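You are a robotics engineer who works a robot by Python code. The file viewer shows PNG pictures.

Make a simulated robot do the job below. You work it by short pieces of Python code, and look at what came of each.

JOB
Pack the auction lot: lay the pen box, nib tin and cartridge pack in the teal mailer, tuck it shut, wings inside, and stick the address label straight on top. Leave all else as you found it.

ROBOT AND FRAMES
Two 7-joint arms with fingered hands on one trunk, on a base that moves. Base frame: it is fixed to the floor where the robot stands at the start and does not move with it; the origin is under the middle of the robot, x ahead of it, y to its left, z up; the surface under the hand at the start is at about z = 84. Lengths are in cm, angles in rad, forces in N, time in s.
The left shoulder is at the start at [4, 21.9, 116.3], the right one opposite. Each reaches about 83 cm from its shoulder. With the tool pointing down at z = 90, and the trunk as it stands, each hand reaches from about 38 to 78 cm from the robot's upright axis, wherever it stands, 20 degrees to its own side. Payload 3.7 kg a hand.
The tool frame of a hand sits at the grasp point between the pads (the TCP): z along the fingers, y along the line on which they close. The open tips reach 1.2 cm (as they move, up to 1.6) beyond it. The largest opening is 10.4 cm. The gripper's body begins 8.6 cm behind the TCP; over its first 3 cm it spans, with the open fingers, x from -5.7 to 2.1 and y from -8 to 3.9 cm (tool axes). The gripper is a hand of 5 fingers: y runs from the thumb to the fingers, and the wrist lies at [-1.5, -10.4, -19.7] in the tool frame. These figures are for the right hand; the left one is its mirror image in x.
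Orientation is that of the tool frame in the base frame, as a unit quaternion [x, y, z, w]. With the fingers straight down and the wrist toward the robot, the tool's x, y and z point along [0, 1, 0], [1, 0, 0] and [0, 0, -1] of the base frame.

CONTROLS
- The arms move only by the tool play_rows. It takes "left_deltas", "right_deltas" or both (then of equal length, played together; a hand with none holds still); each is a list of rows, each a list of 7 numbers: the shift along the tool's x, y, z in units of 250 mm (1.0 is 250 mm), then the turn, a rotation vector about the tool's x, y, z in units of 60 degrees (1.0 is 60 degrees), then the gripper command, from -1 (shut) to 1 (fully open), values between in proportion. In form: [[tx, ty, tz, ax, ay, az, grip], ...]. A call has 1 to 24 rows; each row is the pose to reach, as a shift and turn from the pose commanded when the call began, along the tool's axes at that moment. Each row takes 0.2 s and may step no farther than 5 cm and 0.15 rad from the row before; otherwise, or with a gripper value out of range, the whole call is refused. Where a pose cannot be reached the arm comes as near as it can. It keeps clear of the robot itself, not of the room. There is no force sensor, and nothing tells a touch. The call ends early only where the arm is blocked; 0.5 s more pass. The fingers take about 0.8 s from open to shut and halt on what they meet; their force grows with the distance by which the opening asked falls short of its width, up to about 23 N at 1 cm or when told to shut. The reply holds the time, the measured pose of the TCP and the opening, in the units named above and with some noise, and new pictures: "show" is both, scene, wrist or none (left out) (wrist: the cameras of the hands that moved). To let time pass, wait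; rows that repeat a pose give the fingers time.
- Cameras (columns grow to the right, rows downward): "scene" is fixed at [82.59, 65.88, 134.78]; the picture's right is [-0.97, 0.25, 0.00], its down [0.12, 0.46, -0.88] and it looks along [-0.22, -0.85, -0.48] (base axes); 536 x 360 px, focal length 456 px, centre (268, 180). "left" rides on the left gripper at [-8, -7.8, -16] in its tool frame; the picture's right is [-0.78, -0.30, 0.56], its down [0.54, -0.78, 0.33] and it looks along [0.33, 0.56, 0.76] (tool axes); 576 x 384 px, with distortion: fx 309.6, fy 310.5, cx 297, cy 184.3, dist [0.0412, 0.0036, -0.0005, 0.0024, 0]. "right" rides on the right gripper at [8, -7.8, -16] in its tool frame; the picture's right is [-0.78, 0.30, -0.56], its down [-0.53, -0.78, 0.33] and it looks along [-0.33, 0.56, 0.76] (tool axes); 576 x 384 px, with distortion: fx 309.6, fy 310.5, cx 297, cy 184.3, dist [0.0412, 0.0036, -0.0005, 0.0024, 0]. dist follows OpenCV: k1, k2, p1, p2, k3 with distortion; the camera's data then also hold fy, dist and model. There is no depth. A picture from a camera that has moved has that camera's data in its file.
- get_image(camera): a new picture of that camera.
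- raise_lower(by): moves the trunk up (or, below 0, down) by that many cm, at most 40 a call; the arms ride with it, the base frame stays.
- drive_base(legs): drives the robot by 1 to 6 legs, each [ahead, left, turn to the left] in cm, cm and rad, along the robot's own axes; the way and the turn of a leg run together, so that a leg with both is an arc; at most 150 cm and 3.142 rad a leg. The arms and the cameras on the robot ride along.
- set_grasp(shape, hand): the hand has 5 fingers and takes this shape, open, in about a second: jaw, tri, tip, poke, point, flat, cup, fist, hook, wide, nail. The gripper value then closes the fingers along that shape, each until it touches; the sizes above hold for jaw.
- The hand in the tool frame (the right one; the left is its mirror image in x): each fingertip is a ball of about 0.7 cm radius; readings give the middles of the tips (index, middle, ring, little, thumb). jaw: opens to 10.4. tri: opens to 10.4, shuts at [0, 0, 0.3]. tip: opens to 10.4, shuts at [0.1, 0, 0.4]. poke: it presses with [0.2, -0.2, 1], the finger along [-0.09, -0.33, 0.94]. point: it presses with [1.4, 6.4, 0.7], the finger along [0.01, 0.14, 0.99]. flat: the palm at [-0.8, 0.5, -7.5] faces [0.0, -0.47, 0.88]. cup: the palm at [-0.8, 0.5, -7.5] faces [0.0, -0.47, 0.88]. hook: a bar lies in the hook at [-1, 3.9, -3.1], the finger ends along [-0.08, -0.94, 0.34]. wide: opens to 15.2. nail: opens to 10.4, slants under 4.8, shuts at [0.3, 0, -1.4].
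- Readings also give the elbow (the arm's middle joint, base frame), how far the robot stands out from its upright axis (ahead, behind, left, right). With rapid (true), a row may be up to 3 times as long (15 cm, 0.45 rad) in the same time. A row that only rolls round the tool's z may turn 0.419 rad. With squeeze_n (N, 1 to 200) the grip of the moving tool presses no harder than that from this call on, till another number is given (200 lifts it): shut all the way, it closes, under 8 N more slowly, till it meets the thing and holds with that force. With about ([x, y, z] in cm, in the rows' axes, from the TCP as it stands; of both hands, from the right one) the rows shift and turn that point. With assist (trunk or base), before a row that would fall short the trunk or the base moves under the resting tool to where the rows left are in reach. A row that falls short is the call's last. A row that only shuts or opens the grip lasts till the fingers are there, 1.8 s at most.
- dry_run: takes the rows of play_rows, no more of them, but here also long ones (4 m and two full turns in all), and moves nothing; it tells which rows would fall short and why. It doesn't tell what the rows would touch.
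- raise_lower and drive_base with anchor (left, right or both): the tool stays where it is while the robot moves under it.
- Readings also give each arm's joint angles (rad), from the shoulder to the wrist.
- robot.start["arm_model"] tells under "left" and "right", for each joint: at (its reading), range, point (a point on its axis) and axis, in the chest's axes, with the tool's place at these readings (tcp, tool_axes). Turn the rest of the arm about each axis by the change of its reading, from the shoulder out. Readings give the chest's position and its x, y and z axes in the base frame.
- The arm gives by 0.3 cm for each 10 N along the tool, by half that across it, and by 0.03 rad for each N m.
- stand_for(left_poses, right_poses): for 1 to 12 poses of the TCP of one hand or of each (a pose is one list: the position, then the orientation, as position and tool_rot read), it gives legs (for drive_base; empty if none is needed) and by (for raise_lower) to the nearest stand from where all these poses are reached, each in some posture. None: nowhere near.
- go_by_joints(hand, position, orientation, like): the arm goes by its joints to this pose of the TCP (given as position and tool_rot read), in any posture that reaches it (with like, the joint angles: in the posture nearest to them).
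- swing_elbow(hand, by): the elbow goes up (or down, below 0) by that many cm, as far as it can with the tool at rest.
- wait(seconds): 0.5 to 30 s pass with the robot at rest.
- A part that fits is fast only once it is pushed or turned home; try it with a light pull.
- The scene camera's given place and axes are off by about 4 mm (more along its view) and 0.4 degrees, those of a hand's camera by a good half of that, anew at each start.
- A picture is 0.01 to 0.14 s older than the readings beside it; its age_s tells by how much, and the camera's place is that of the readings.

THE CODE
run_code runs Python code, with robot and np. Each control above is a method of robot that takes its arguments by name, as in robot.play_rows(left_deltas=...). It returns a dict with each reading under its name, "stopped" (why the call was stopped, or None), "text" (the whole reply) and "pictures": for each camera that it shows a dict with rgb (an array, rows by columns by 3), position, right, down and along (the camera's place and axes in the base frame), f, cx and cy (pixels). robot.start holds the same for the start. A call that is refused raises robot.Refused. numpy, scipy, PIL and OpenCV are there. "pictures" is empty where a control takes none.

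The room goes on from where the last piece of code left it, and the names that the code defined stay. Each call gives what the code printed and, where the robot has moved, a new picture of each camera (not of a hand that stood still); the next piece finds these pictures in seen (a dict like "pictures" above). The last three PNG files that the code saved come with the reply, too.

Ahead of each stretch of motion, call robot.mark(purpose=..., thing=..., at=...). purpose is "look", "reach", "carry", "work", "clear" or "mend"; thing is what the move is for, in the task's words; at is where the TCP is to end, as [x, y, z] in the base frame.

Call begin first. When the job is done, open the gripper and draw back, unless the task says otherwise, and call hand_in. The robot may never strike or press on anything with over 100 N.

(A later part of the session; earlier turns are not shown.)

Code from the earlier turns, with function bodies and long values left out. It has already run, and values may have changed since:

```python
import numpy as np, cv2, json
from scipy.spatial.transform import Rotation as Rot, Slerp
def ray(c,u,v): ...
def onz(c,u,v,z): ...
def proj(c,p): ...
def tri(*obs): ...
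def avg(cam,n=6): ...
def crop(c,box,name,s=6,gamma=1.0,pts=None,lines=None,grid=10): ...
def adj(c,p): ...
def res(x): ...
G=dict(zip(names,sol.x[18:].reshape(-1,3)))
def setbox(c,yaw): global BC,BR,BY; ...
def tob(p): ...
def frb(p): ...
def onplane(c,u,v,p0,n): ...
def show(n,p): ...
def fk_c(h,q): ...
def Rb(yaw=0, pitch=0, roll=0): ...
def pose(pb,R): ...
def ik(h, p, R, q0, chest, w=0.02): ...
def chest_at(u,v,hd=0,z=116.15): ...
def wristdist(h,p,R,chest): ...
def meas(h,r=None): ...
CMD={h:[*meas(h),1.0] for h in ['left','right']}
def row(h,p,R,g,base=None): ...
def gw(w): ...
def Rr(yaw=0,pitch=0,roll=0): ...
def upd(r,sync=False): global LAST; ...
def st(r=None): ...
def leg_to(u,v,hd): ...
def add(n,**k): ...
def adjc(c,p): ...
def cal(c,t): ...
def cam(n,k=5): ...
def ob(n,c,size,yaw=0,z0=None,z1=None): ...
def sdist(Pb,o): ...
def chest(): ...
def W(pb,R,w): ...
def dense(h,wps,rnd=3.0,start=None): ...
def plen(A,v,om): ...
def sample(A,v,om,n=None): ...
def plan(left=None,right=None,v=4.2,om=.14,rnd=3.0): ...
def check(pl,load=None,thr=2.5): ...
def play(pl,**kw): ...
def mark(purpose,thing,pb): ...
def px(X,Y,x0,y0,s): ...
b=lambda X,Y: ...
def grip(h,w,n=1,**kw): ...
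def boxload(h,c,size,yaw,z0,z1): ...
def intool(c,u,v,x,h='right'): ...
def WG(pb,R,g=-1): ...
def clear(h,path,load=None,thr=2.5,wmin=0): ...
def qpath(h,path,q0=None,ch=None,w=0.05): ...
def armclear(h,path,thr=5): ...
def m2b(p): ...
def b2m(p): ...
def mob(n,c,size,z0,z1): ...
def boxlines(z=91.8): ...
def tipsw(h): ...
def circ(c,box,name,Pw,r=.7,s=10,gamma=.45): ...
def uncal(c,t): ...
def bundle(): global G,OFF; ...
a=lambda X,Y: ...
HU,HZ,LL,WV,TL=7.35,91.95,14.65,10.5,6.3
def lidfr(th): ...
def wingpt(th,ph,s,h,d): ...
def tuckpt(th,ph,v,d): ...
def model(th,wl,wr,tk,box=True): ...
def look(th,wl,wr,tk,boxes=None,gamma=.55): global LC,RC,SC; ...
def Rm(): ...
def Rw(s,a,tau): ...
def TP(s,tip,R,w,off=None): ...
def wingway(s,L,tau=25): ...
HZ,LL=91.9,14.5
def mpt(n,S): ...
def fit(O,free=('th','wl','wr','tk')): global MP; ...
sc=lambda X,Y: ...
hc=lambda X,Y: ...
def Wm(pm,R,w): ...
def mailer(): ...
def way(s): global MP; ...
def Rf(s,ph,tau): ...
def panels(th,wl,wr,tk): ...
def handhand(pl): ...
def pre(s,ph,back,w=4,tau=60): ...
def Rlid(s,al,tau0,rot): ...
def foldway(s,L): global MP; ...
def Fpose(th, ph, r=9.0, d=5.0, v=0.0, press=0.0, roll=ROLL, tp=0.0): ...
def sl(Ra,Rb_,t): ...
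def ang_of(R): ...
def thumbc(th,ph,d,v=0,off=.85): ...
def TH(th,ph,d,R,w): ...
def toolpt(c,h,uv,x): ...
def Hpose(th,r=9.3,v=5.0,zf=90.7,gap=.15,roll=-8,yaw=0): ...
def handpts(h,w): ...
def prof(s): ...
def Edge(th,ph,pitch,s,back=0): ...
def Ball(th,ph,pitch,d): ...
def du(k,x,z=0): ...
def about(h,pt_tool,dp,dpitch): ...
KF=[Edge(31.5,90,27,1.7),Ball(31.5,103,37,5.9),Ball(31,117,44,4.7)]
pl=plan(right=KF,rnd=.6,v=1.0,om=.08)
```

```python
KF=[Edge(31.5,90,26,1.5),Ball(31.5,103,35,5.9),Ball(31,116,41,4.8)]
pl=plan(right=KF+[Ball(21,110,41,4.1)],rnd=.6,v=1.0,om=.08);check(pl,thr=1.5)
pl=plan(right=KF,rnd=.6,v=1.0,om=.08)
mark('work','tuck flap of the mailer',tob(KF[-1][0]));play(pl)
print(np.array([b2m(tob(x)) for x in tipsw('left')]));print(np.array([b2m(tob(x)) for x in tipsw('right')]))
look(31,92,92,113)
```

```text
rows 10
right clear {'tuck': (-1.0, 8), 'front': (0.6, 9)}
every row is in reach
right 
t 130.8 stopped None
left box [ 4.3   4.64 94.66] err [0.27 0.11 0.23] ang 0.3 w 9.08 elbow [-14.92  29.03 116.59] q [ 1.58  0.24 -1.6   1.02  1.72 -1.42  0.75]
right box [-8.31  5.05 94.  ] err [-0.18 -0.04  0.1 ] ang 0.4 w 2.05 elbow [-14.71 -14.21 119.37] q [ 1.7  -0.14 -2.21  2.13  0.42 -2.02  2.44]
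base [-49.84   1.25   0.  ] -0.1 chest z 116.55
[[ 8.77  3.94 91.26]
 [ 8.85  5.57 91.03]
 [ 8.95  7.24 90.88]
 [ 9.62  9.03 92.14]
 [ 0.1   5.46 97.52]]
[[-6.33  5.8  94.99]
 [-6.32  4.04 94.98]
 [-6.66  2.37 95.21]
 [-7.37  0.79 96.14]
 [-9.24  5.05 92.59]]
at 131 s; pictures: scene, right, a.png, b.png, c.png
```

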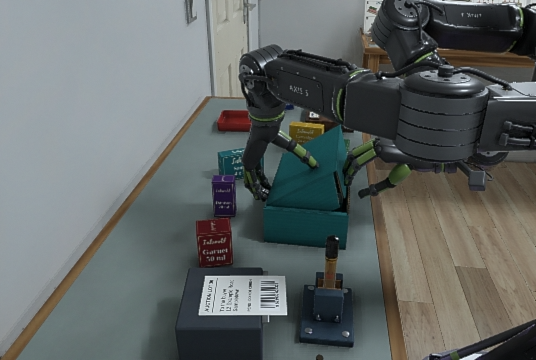

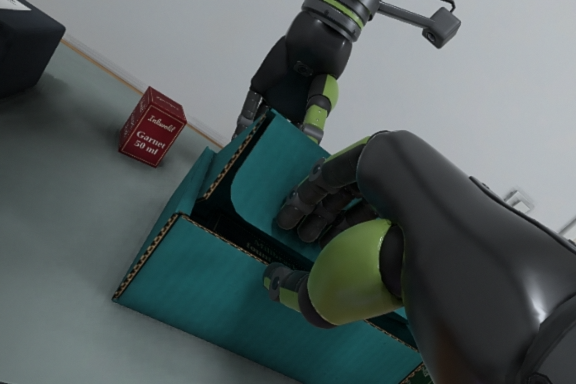

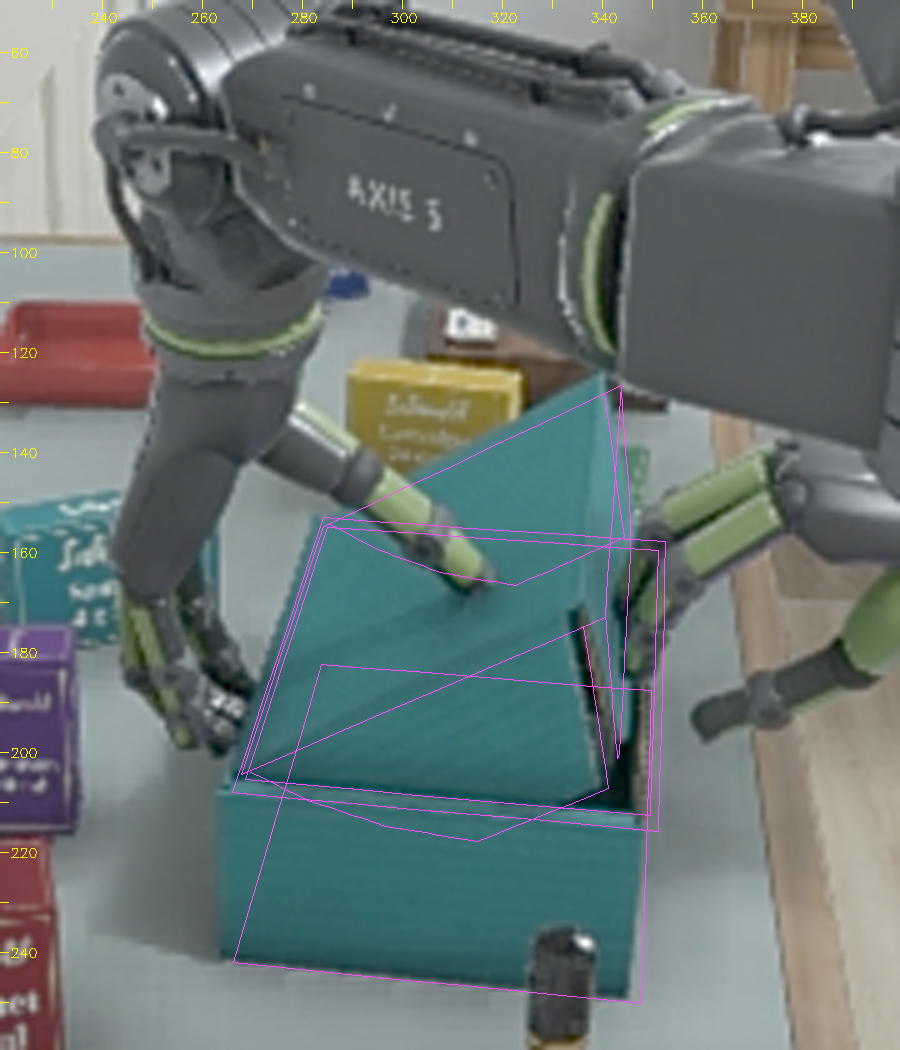

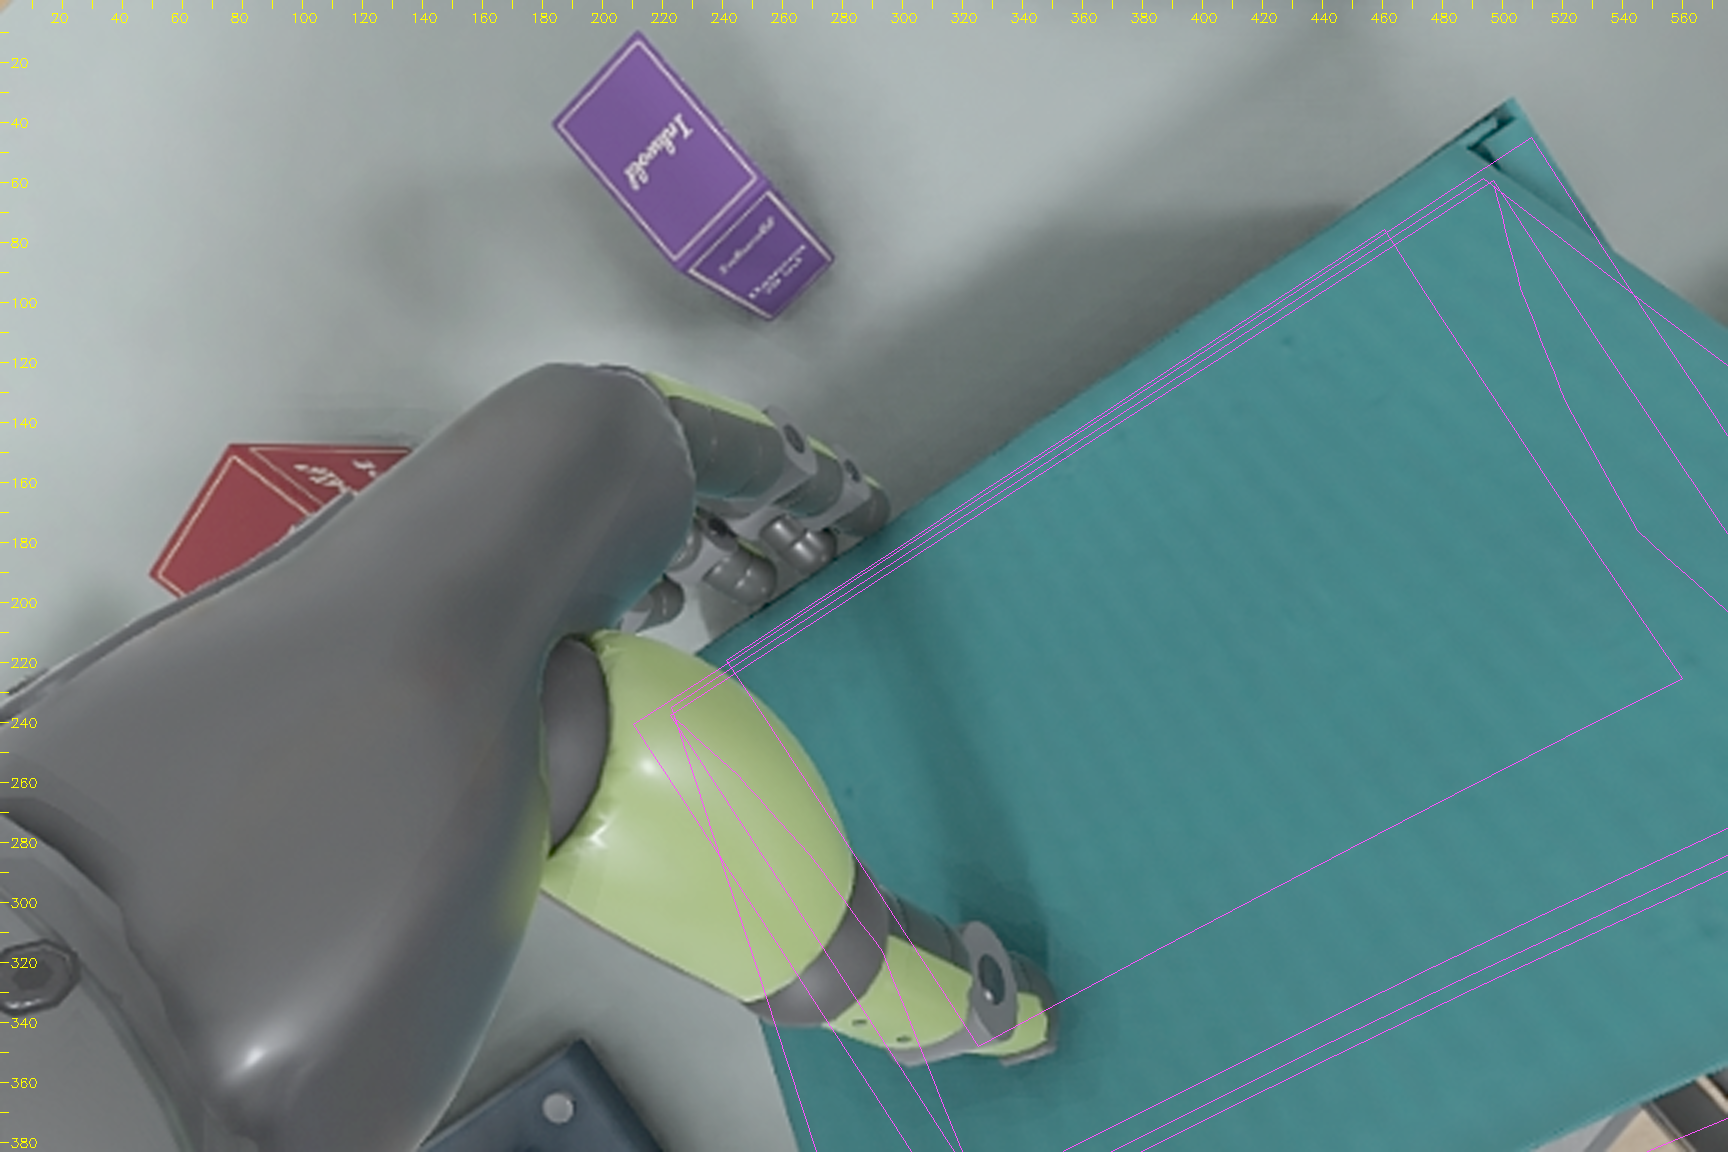

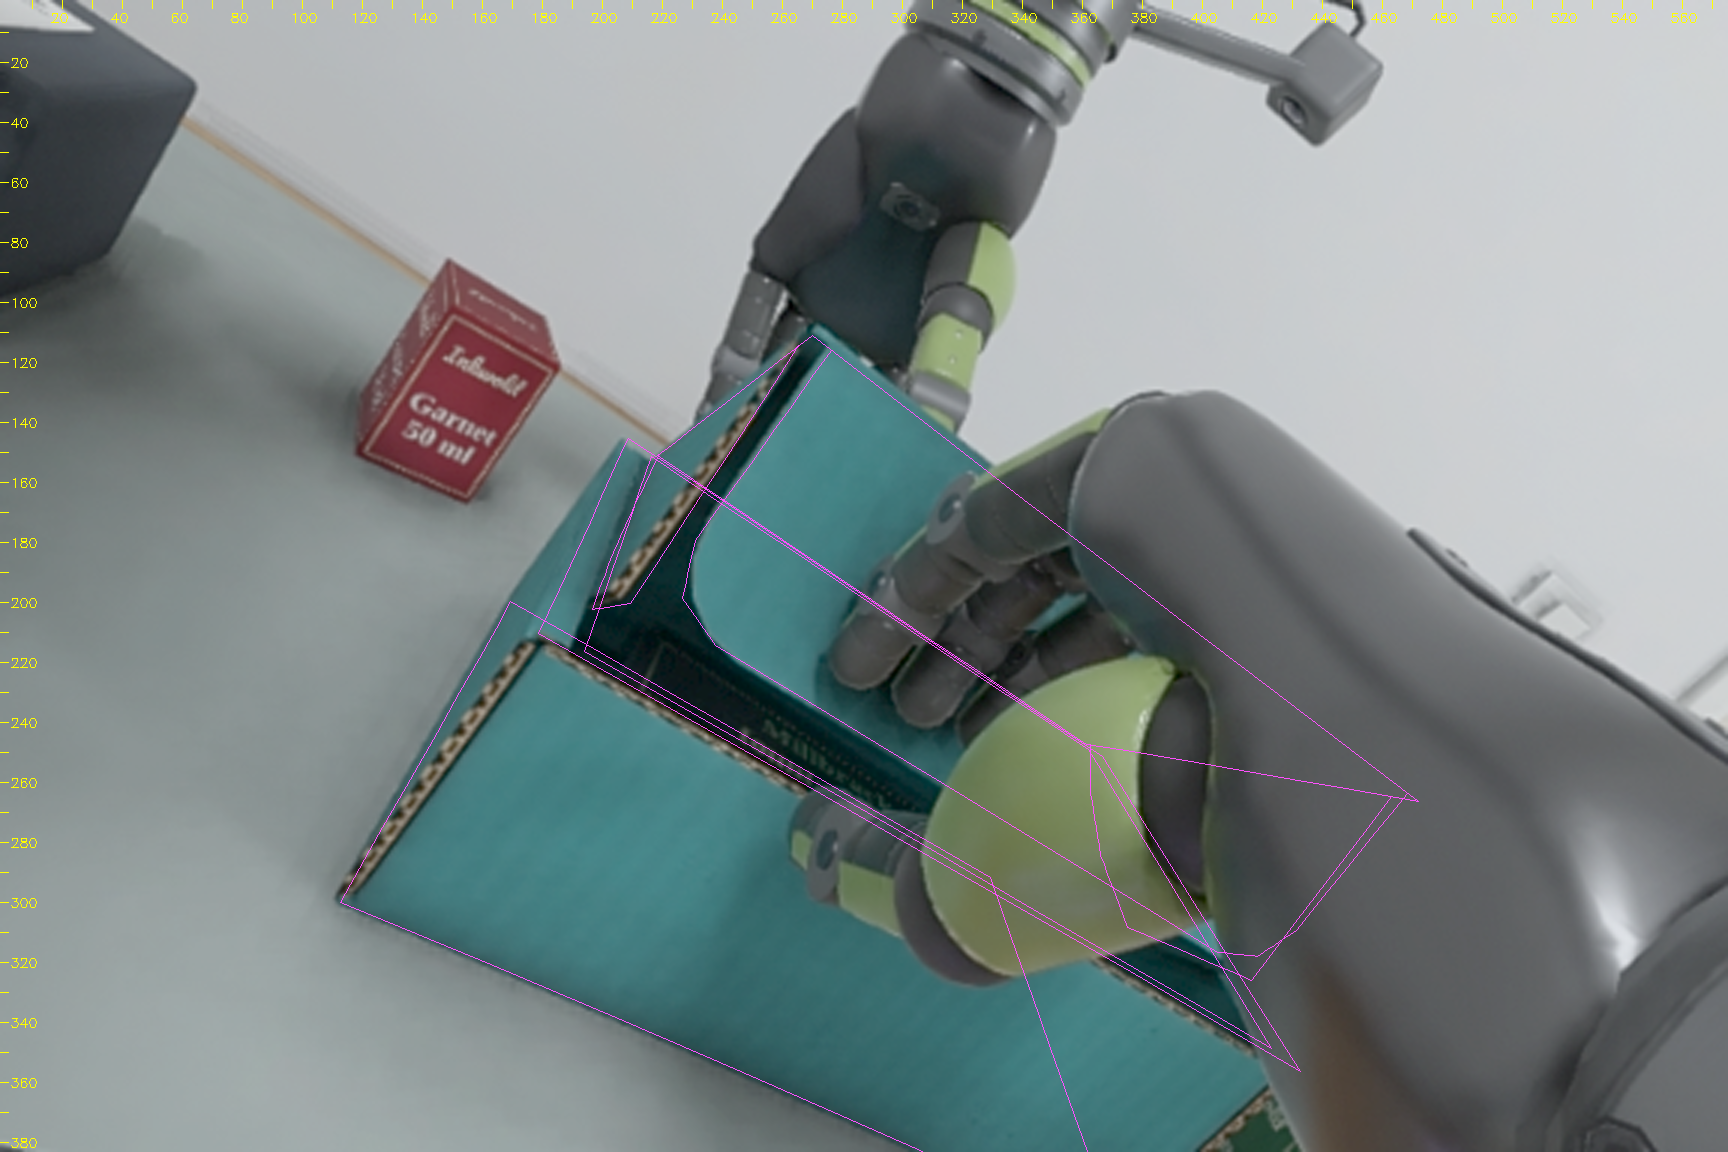

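```python
MP=np.array([0.12,-0.2,-1.5]);mailer()
def hinge_rot(h,deg,dp=(0,0,0)):
    p,R,g=CMD[h];c=frb(m2b(np.array([HU,0,HZ])));ax=Rm()@np.array([0,-1.,0]);Q_=Rot.from_rotvec(ax*np.radians(deg)).as_matrix()
    return (c+Q_@(p-c)+Rm()@np.array(dp,float),Q_@R,g)
kl=hinge_rot('left',12,(-.1,0,0));kr=about('right',[-1.1,1.65,.43],[-.55,0,-1.8],-2)
print(b2m(tob(kl[0]+kl[1]@[0,-5.45,.3])),b2m(tob(kl[0]+kl[1]@[1.1,5.4,.4])),b2m(tob(kr[0]+kr[1]@[-1.1,1.65,.43])))
pl=plan(left=[kl],right=[kr],v=.7,om=.05);panels(21,92,92,110);check(pl,thr=1.5);handhand(pl)
mark('work','lid and tuck flap of the mailer',tob(kr[0]));play(pl)
print(np.array([b2m(tob(x)) for x in tipsw('left')]));print(np.array([b2m(tob(x)) for x in tipsw('right')]))
look(21,92,92,110)
```

```text
[-1.85  5.3  95.58] [ 7.99  5.33 90.88] [-7.42  3.95 92.86]
rows 7
left clear {'back': (-0.3, 0), 'lid': (-0.8, 6)}
right clear {'front': (0.4, 6), 'lid': (0.5, 0), 'tuck': (-0.2, 0)}
every row is in reach
left 
hand-hand (np.float64(4.5), 6)
t 132.7 stopped None
left box [ 3.62  4.69 94.01] err [0.15 0.15 0.38] ang 0.4 w 9.26 elbow [-15.54  33.15 117.01] q [ 1.6   0.37 -1.63  1.34  1.54 -1.25  0.95]
right box [-8.91  5.19 92.12] err [-0.2   0.1  -0.04] ang 0.5 w 1.81 elbow [-14.91 -14.58 117.49] q [ 1.65 -0.14 -2.21  2.11  0.4  -2.02  2.43]
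base [-49.84   1.25   0.  ] -0.1 chest z 116.43
[[ 8.1   3.92 91.52]
 [ 8.12  5.44 91.18]
 [ 8.45  7.13 91.23]
 [ 8.86  8.91 92.6 ]
 [-1.58  5.39 95.86]]
[[ -7.58   5.73  92.95]
 [ -7.68   4.07  92.8 ]
 [ -7.79   2.45  93.29]
 [ -8.49   0.88  94.23]
 [-10.4    5.17  90.75]]
at 133 s; pictures: scene, right, left, a.png, b.png, c.png
```

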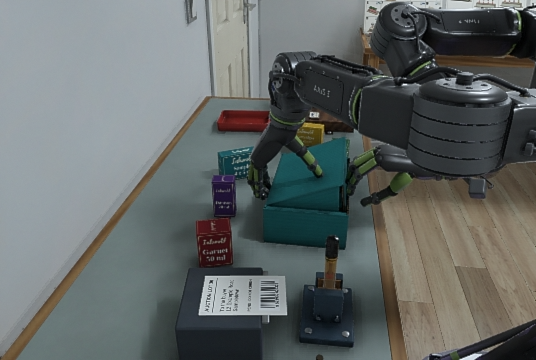

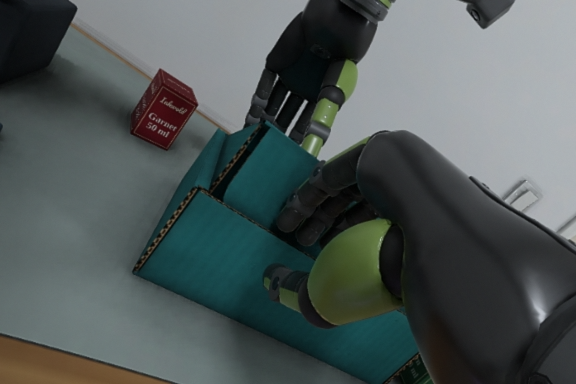

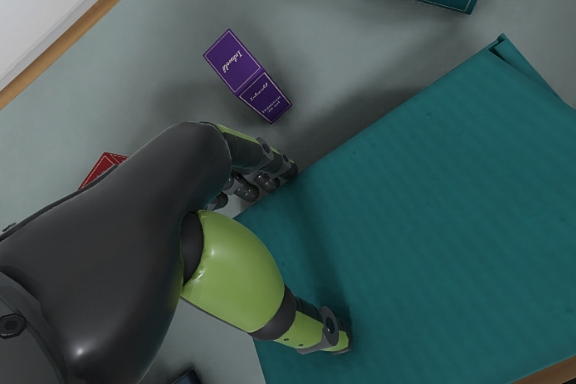

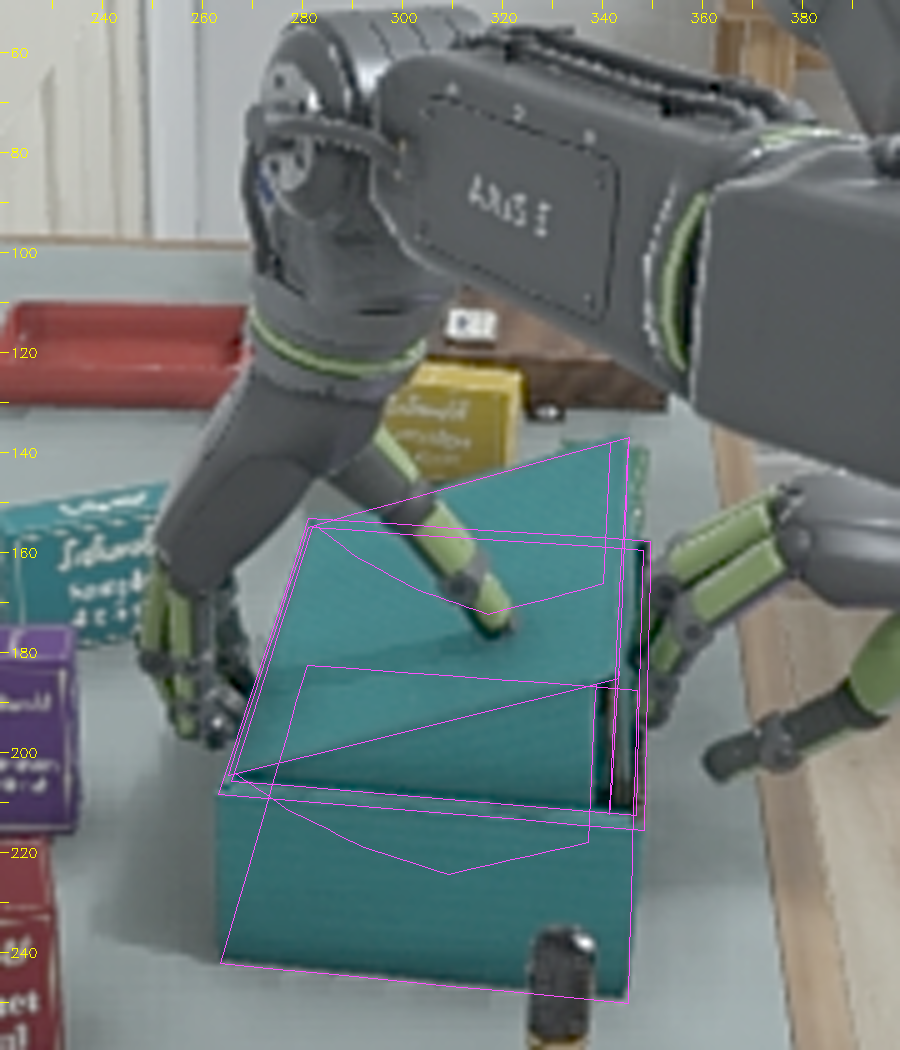

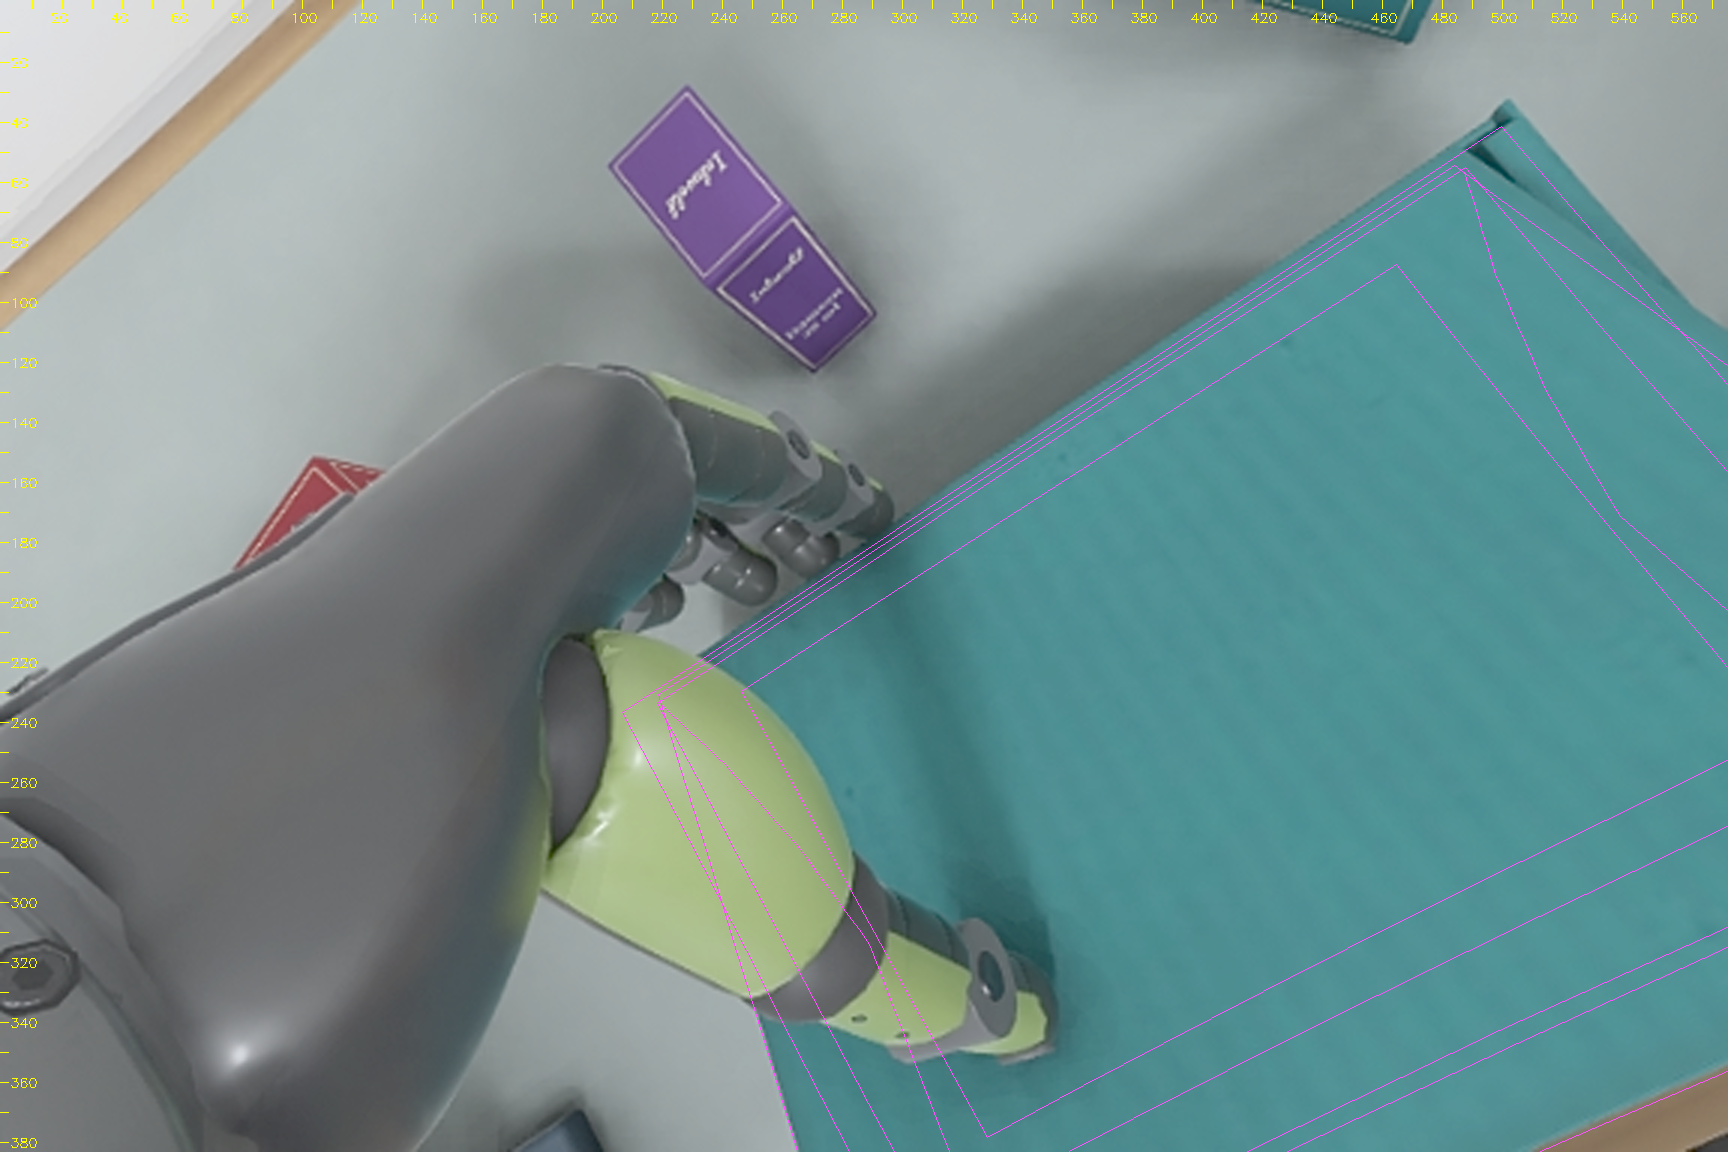

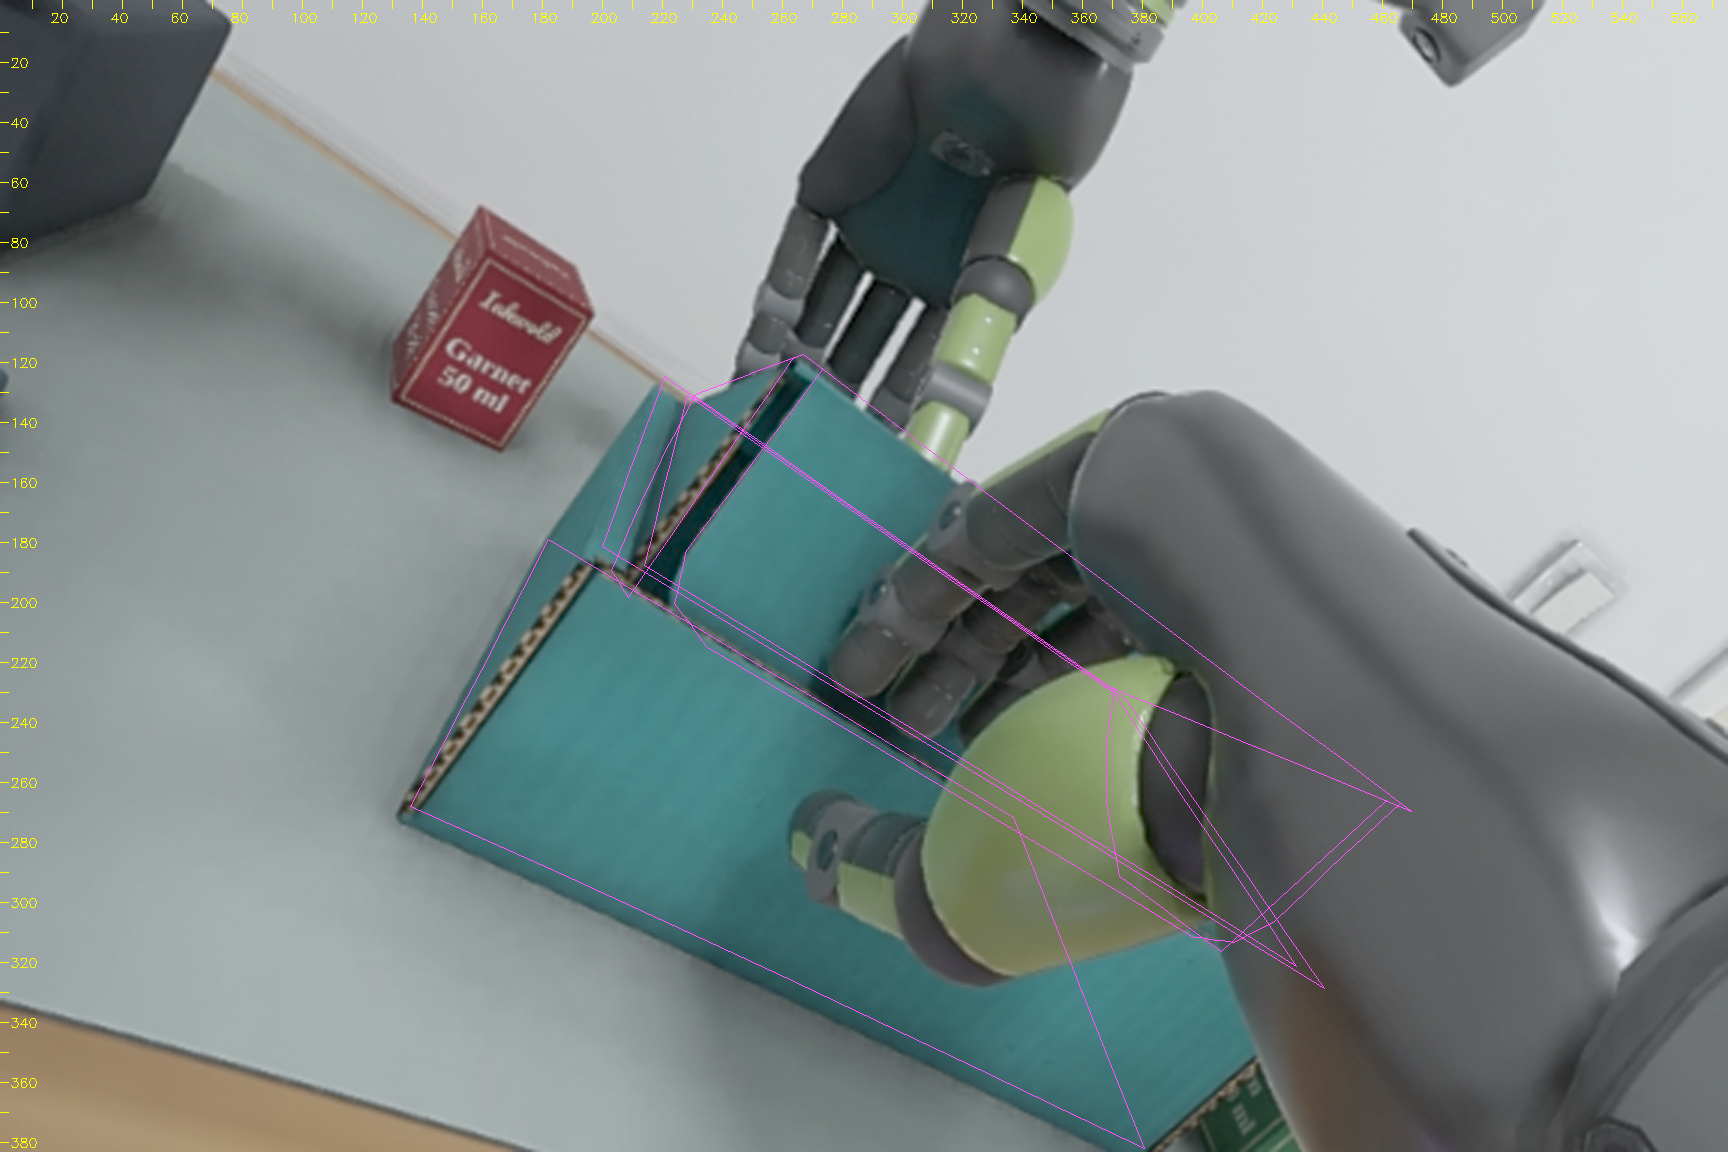

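```python
pr_=tob(CMD['right'][0]);Rr_=CMD['right'][1]
kl=[hinge_rot('left',a) for a in (2,8,15,22.5)]
print(b2m(tob(kl[-1][0]+kl[-1][1]@[0,-5.45,.3])),b2m(tob(kl[-1][0]+kl[-1][1]@[1.1,5.4,.4])))
kr=[W(pr_+[-1.8,0,.3],Rr_,2),W([-12.5,0,96],Rb(8,33,0),2),W([-11,-7,99],Rb(20,22,0),2)]
pl=plan(left=kl,right=kr,v=1.6,om=.05,rnd=.8);check(pl,thr=1.5);handhand(pl)
print(qpath('right',pl['right']).round(2)[[0,-1]])
for a,b in zip(pl['left'],pl['right']): print(b2m(tob(a[0]+a[1]@[0,-5.45,.3])),b2m(tob(b[0]+b[1]@[-1.1,1.65,.43])))
```

```text
[-2.56  5.3  91.78] [ 8.33  5.33 91.21]
rows 13
left clear {'back': (-0.2, 1), 'lid': (-1.1, 10)}
right clear {'front': (0.7, 0), 'tuck': (1.0, 0)}
right hand would fall short: row 8, 9, 10, 11, 12, 13 (row 8: joint 4 at its end (1 is at the shoulder); short by 1.4 cm and 0.052 rad; the last pose is in reach with the trunk moved by -15.0 cm; with assist the robot looks for a place from which the rows are in reach)
left 
hand-hand (np.float64(5.2), 0)
[[  1.73  -0.2   -2.26   2.12   0.5   -1.98   2.54   0.    33.29 -15.53 -12.54 120.24]
 [  2.37   0.45  -2.54   2.48   0.36  -0.93   2.25   2.4   20.75 -24.63 -33.15 136.2 ]]
[-1.91  5.3  95.42] [-8.16  3.93 92.98]
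[-2.01  5.3  95.13] [-9.29  3.53 93.41]
[-2.12  5.3  94.8 ] [-9.71  2.42 94.19]
[-2.21  5.3  94.48] [-10.08   1.3   94.98]
[-2.3   5.3  94.15] [-10.46   0.17  95.76]
[-2.36  5.3  93.81] [-10.74  -0.95  96.49]
[-2.42  5.3  93.48] [-10.52  -2.05  96.99]
[-2.48  5.3  93.14] [-10.2   -3.14  97.44]
[-2.51  5.3  92.8 ] [-9.88 -4.23 97.89]
[-2.53  5.3  92.46] [-9.57 -5.32 98.33]
[-2.55  5.3  92.12] [-9.26 -6.41 98.78]
[-2.55  5.3  91.88] [-9.05 -7.17 99.09]
[-2.56  5.3  91.78] [-8.96 -7.49 99.22]
at 133 s; pictures: scene
```

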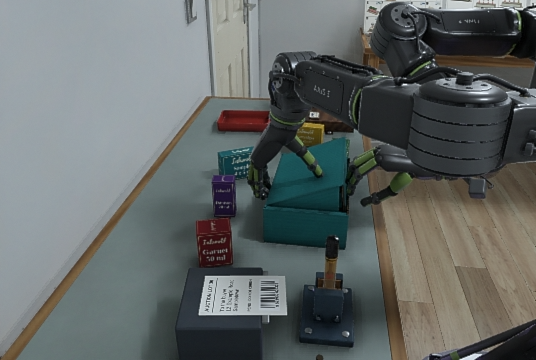

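```python
kr=[W(pr_+[-2.6,0,.6],Rb(-2,36,0),2)]
pl=plan(left=kl,right=kr,v=1.0,om=.05,rnd=.8)
n=len(pl['left']);r4=plan(right=kr,v=1.5)['right'];pl['right']=r4+[r4[-1]]*(n-len(r4))
check(pl,thr=1.5);handhand(pl)
mark('work','lid of the mailer',tob(kl[-1][0]));play(pl)
print(np.array([b2m(tob(x)) for x in tipsw('left')]))
look(0,90,90,90)
```

```text
rows 10
left clear {'back': (-0.2, 1), 'lid': (-1.2, 7)}
right clear {'front': (0.6, 0), 'tuck': (0.8, 0)}
every row is in reach
left 
hand-hand (np.float64(4.9), 0)
t 135.2 stopped None
left box [ 3.06  4.67 92.16] err [-0.07  0.12  0.24] ang 0.5 w 9.26 elbow [-17.43  36.91 116.98] q [ 1.59  0.51 -1.75  1.75  0.99 -1.05  1.37]
right box [-11.2    5.08  92.7 ] err [ 0.11 -0.01 -0.06] ang 0.5 w 1.9 elbow [-15.14 -13.06 120.29] q [ 1.72 -0.19 -2.2   2.17  0.55 -2.02  2.52]
base [-49.84   1.25   0.  ] -0.1 chest z 116.51
[[ 8.12  3.86 91.66]
 [ 8.28  5.38 91.36]
 [ 8.57  7.07 91.53]
 [ 8.43  8.85 92.96]
 [-2.48  5.37 91.98]]
at 135 s; pictures: scene, right, left, a.png, b.png, c.png
```

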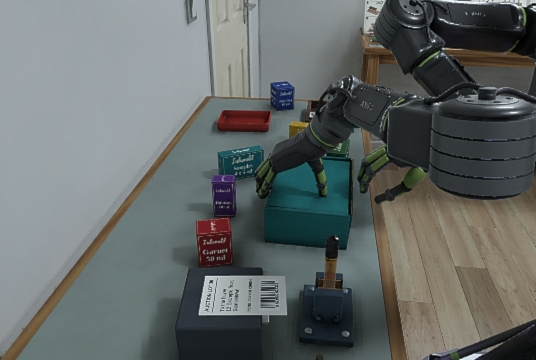

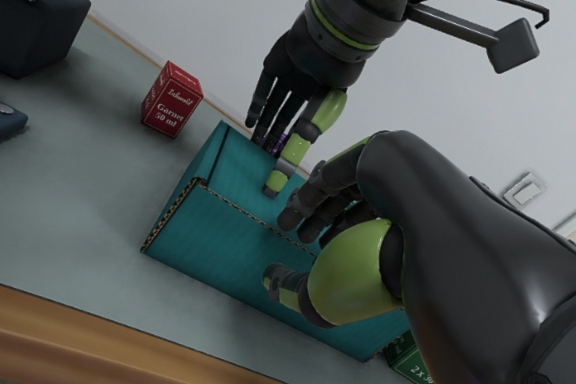

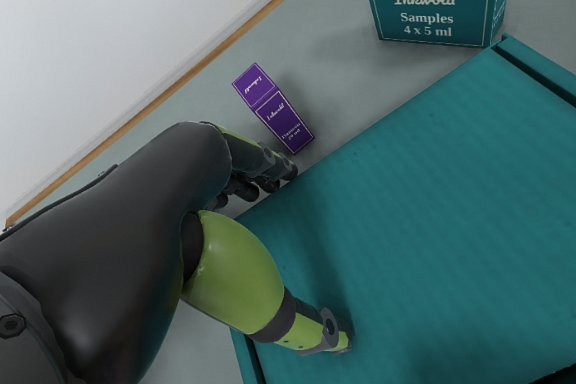

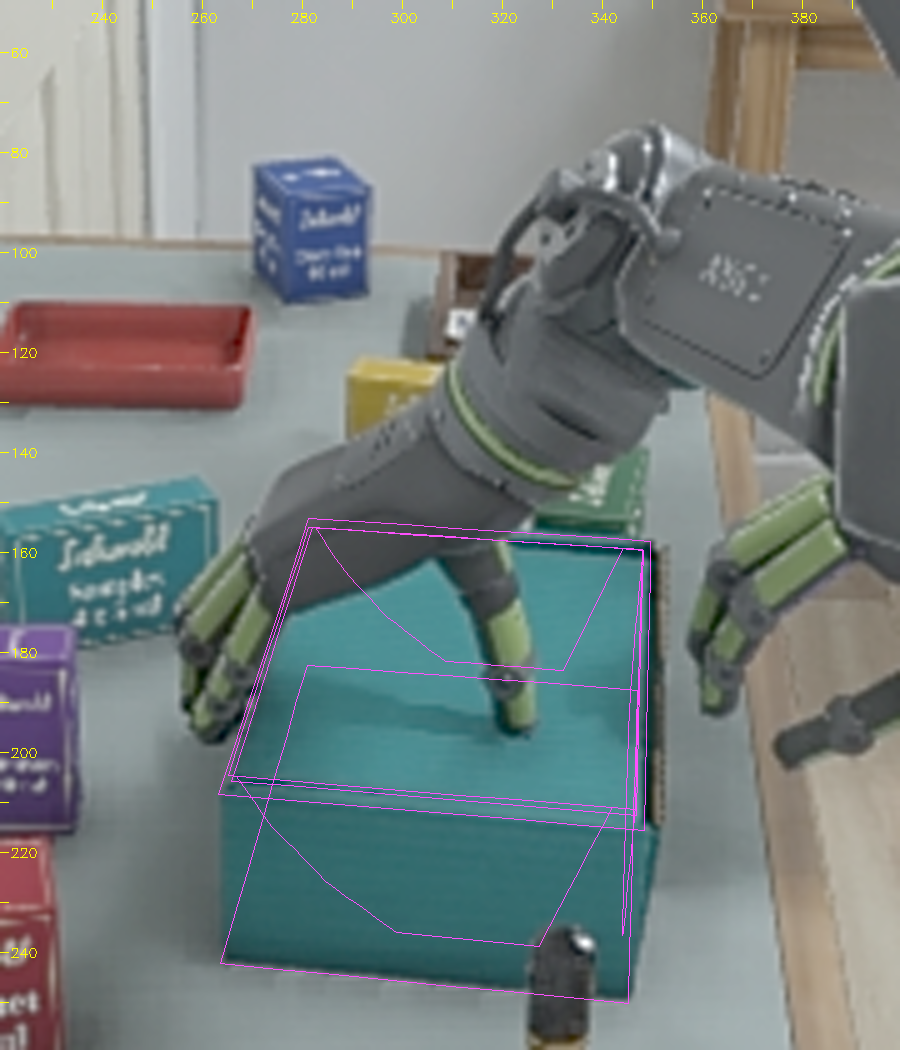

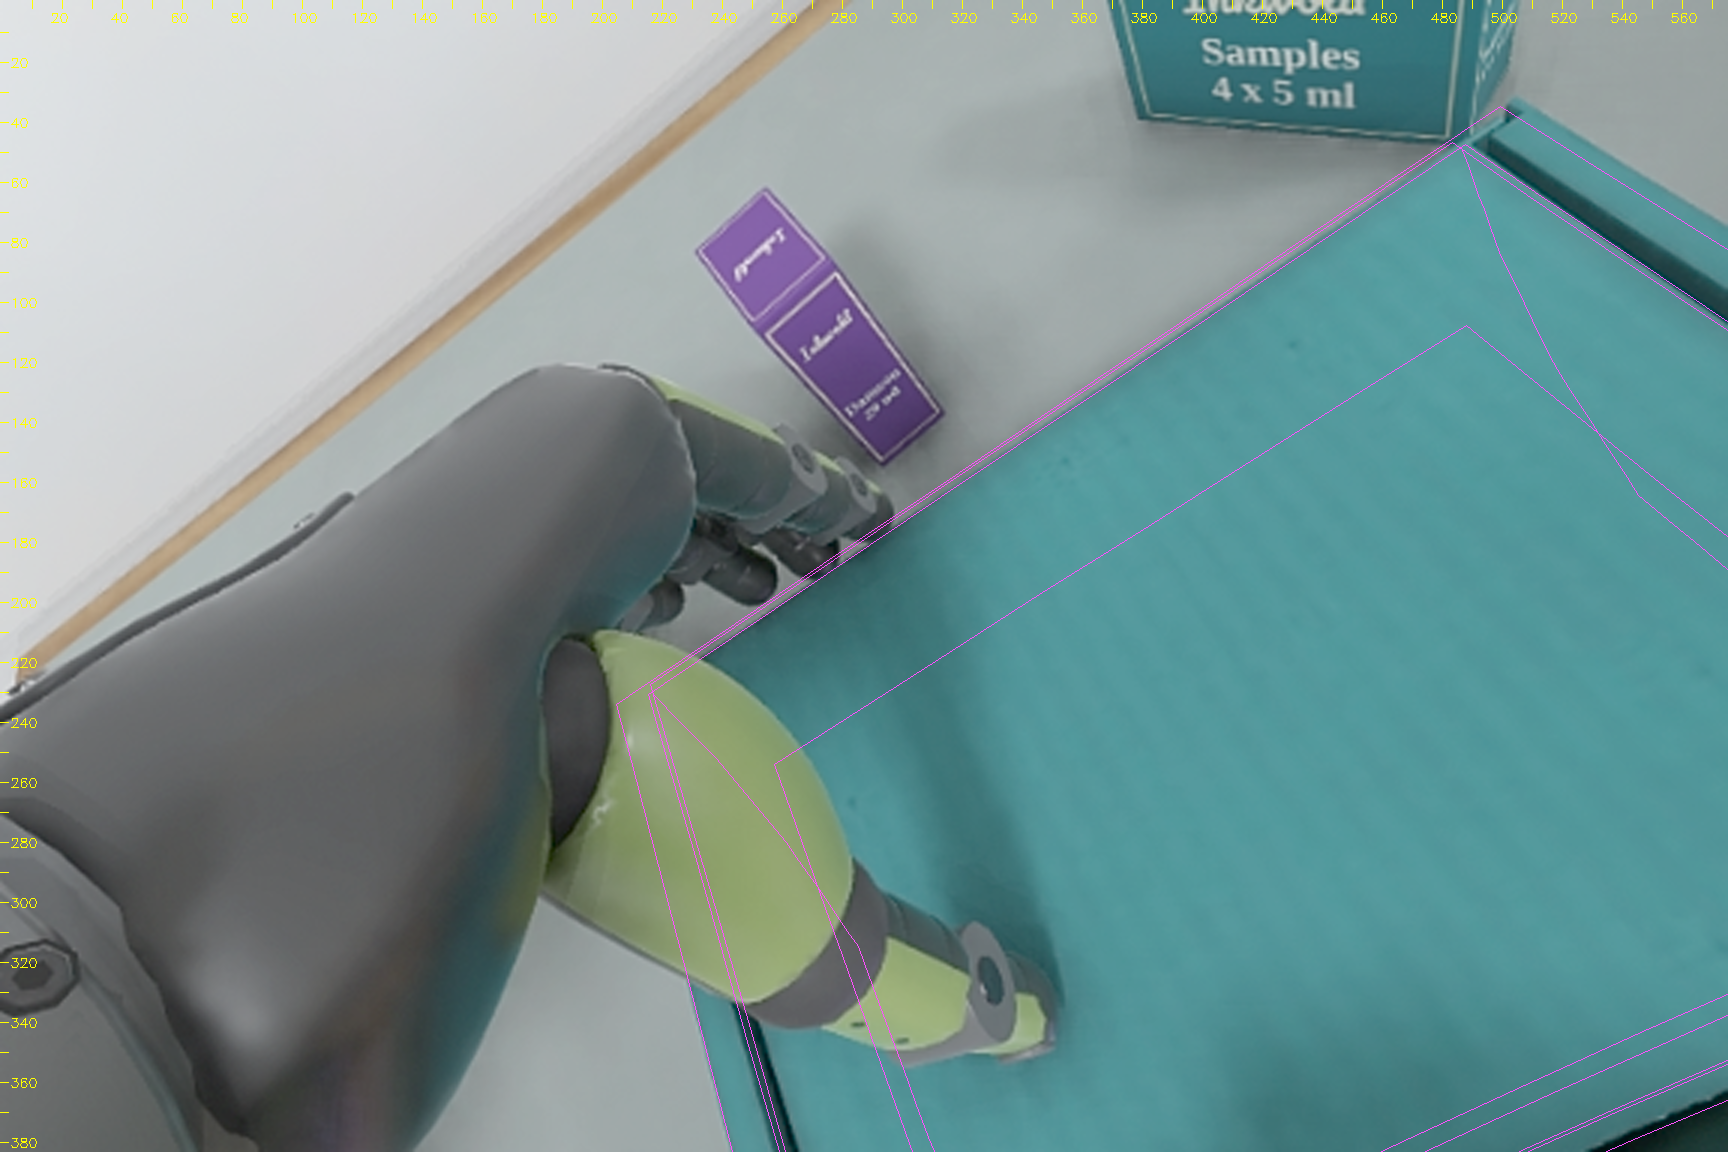

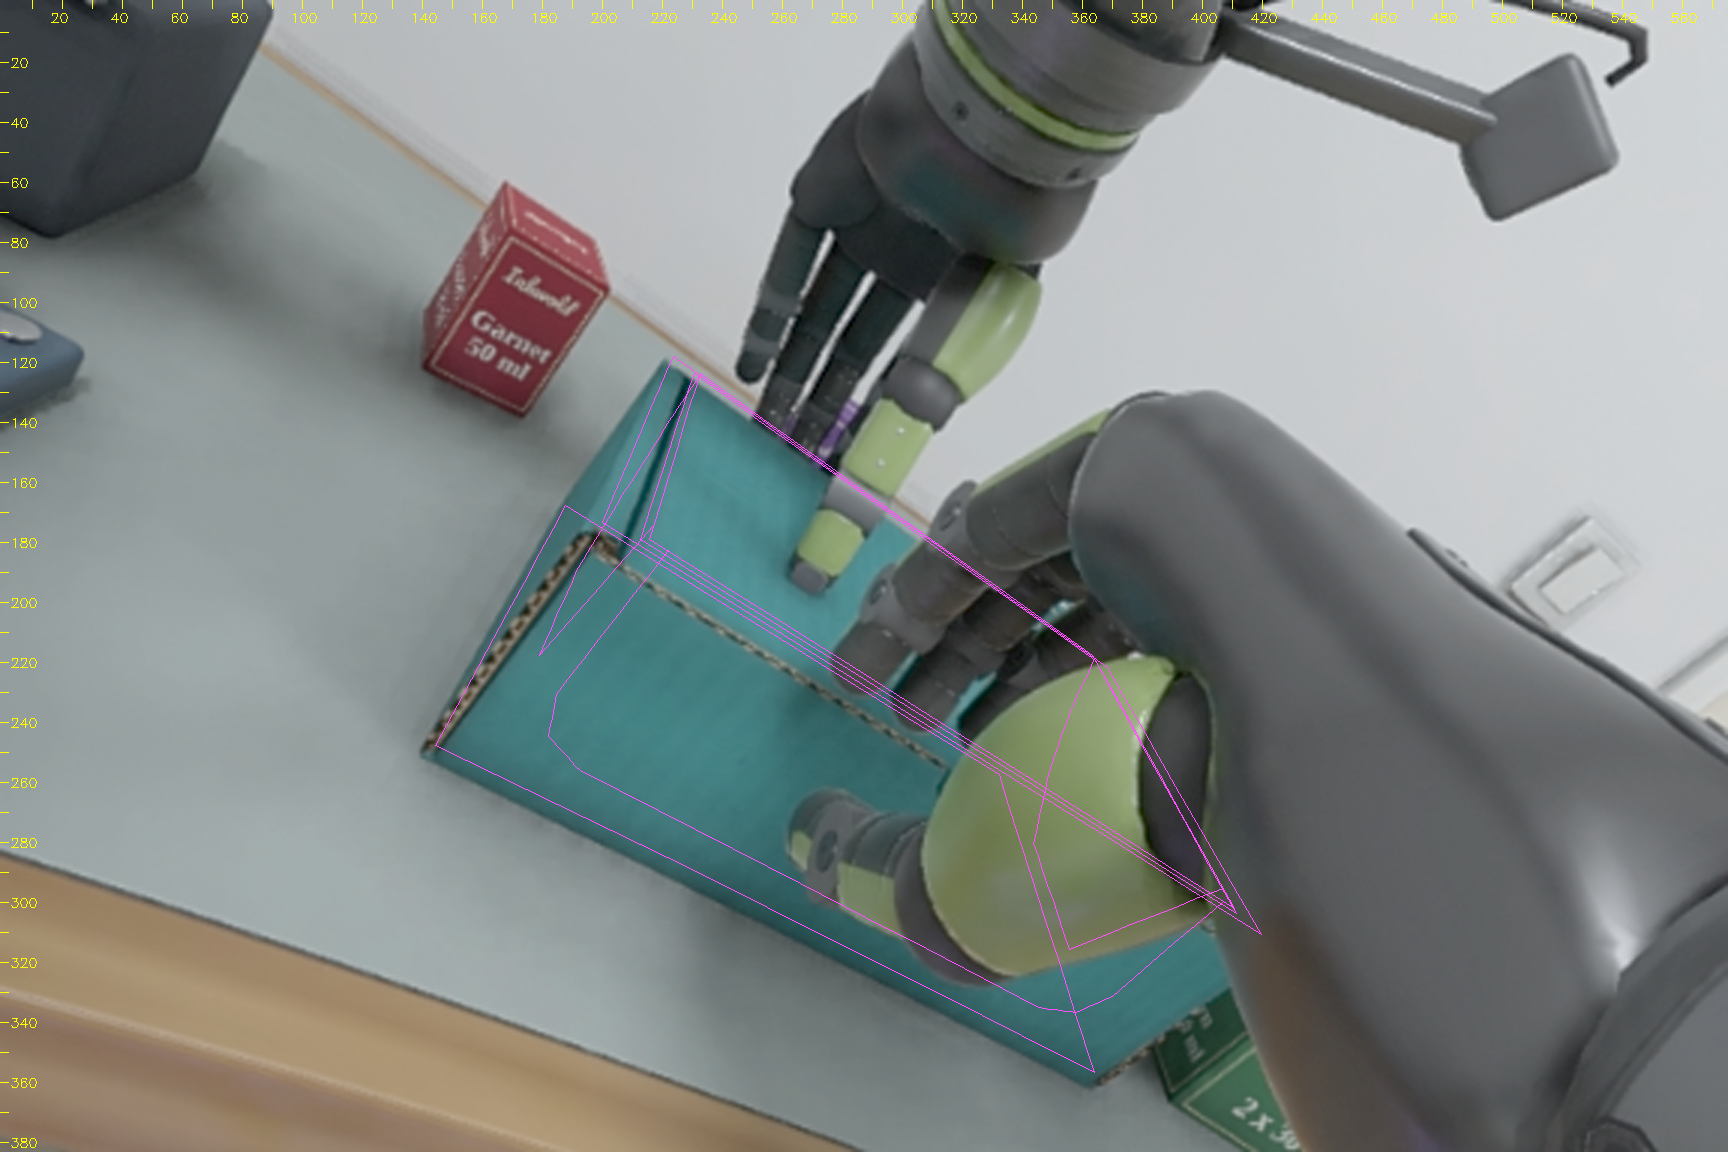

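```python
k1=about('left',[0,-5.45,.3],[.45,0,.1],-4);k1=(k1[0],k1[1],1.0)
k2=(k1[0]+np.array([0,0,3.5])+BR@np.array([0,1.5,0]),k1[1],1.0)
print(b2m(tob(k1[0]+k1[1]@[0,-5.95,.3])),b2m(tob(k1[0]+k1[1]@[1.1,5.9,.4])))
mark('clear','lid of the mailer',tob(k2[0]))
a=plan(left=[k1],v=1.0,om=.08)['left'];keep=list(CMD['left']);CMD['left']=list(a[-1]);b=plan(left=[k2],v=2.0)['left'];CMD['left']=keep
print(len(a),len(b));play({'left':a+b})
look(0,90,90,90)
```

```text
[-2.6   5.35 91.93] [ 9.21  5.28 90.5 ]
3 4
t 137.6 stopped None
left box [ 3.54  6.05 95.12] err [-0.03  0.01 -0.02] ang 0.2 w 9.96 elbow [-17.93  37.73 118.55] q [ 1.66  0.53 -1.72  1.71  1.18 -1.08  1.25]
right box [-11.17   5.1   92.7 ] err [ 0.14 -0.   -0.06] ang 0.2 w 1.9 elbow [-15.5  -12.75 120.06] q [ 1.72 -0.19 -2.2   2.18  0.54 -2.02  2.52]
base [-49.84   1.25   0.  ] -0.1 chest z 116.66
at 138 s; pictures: scene, left, a.png, b.png, c.png
```

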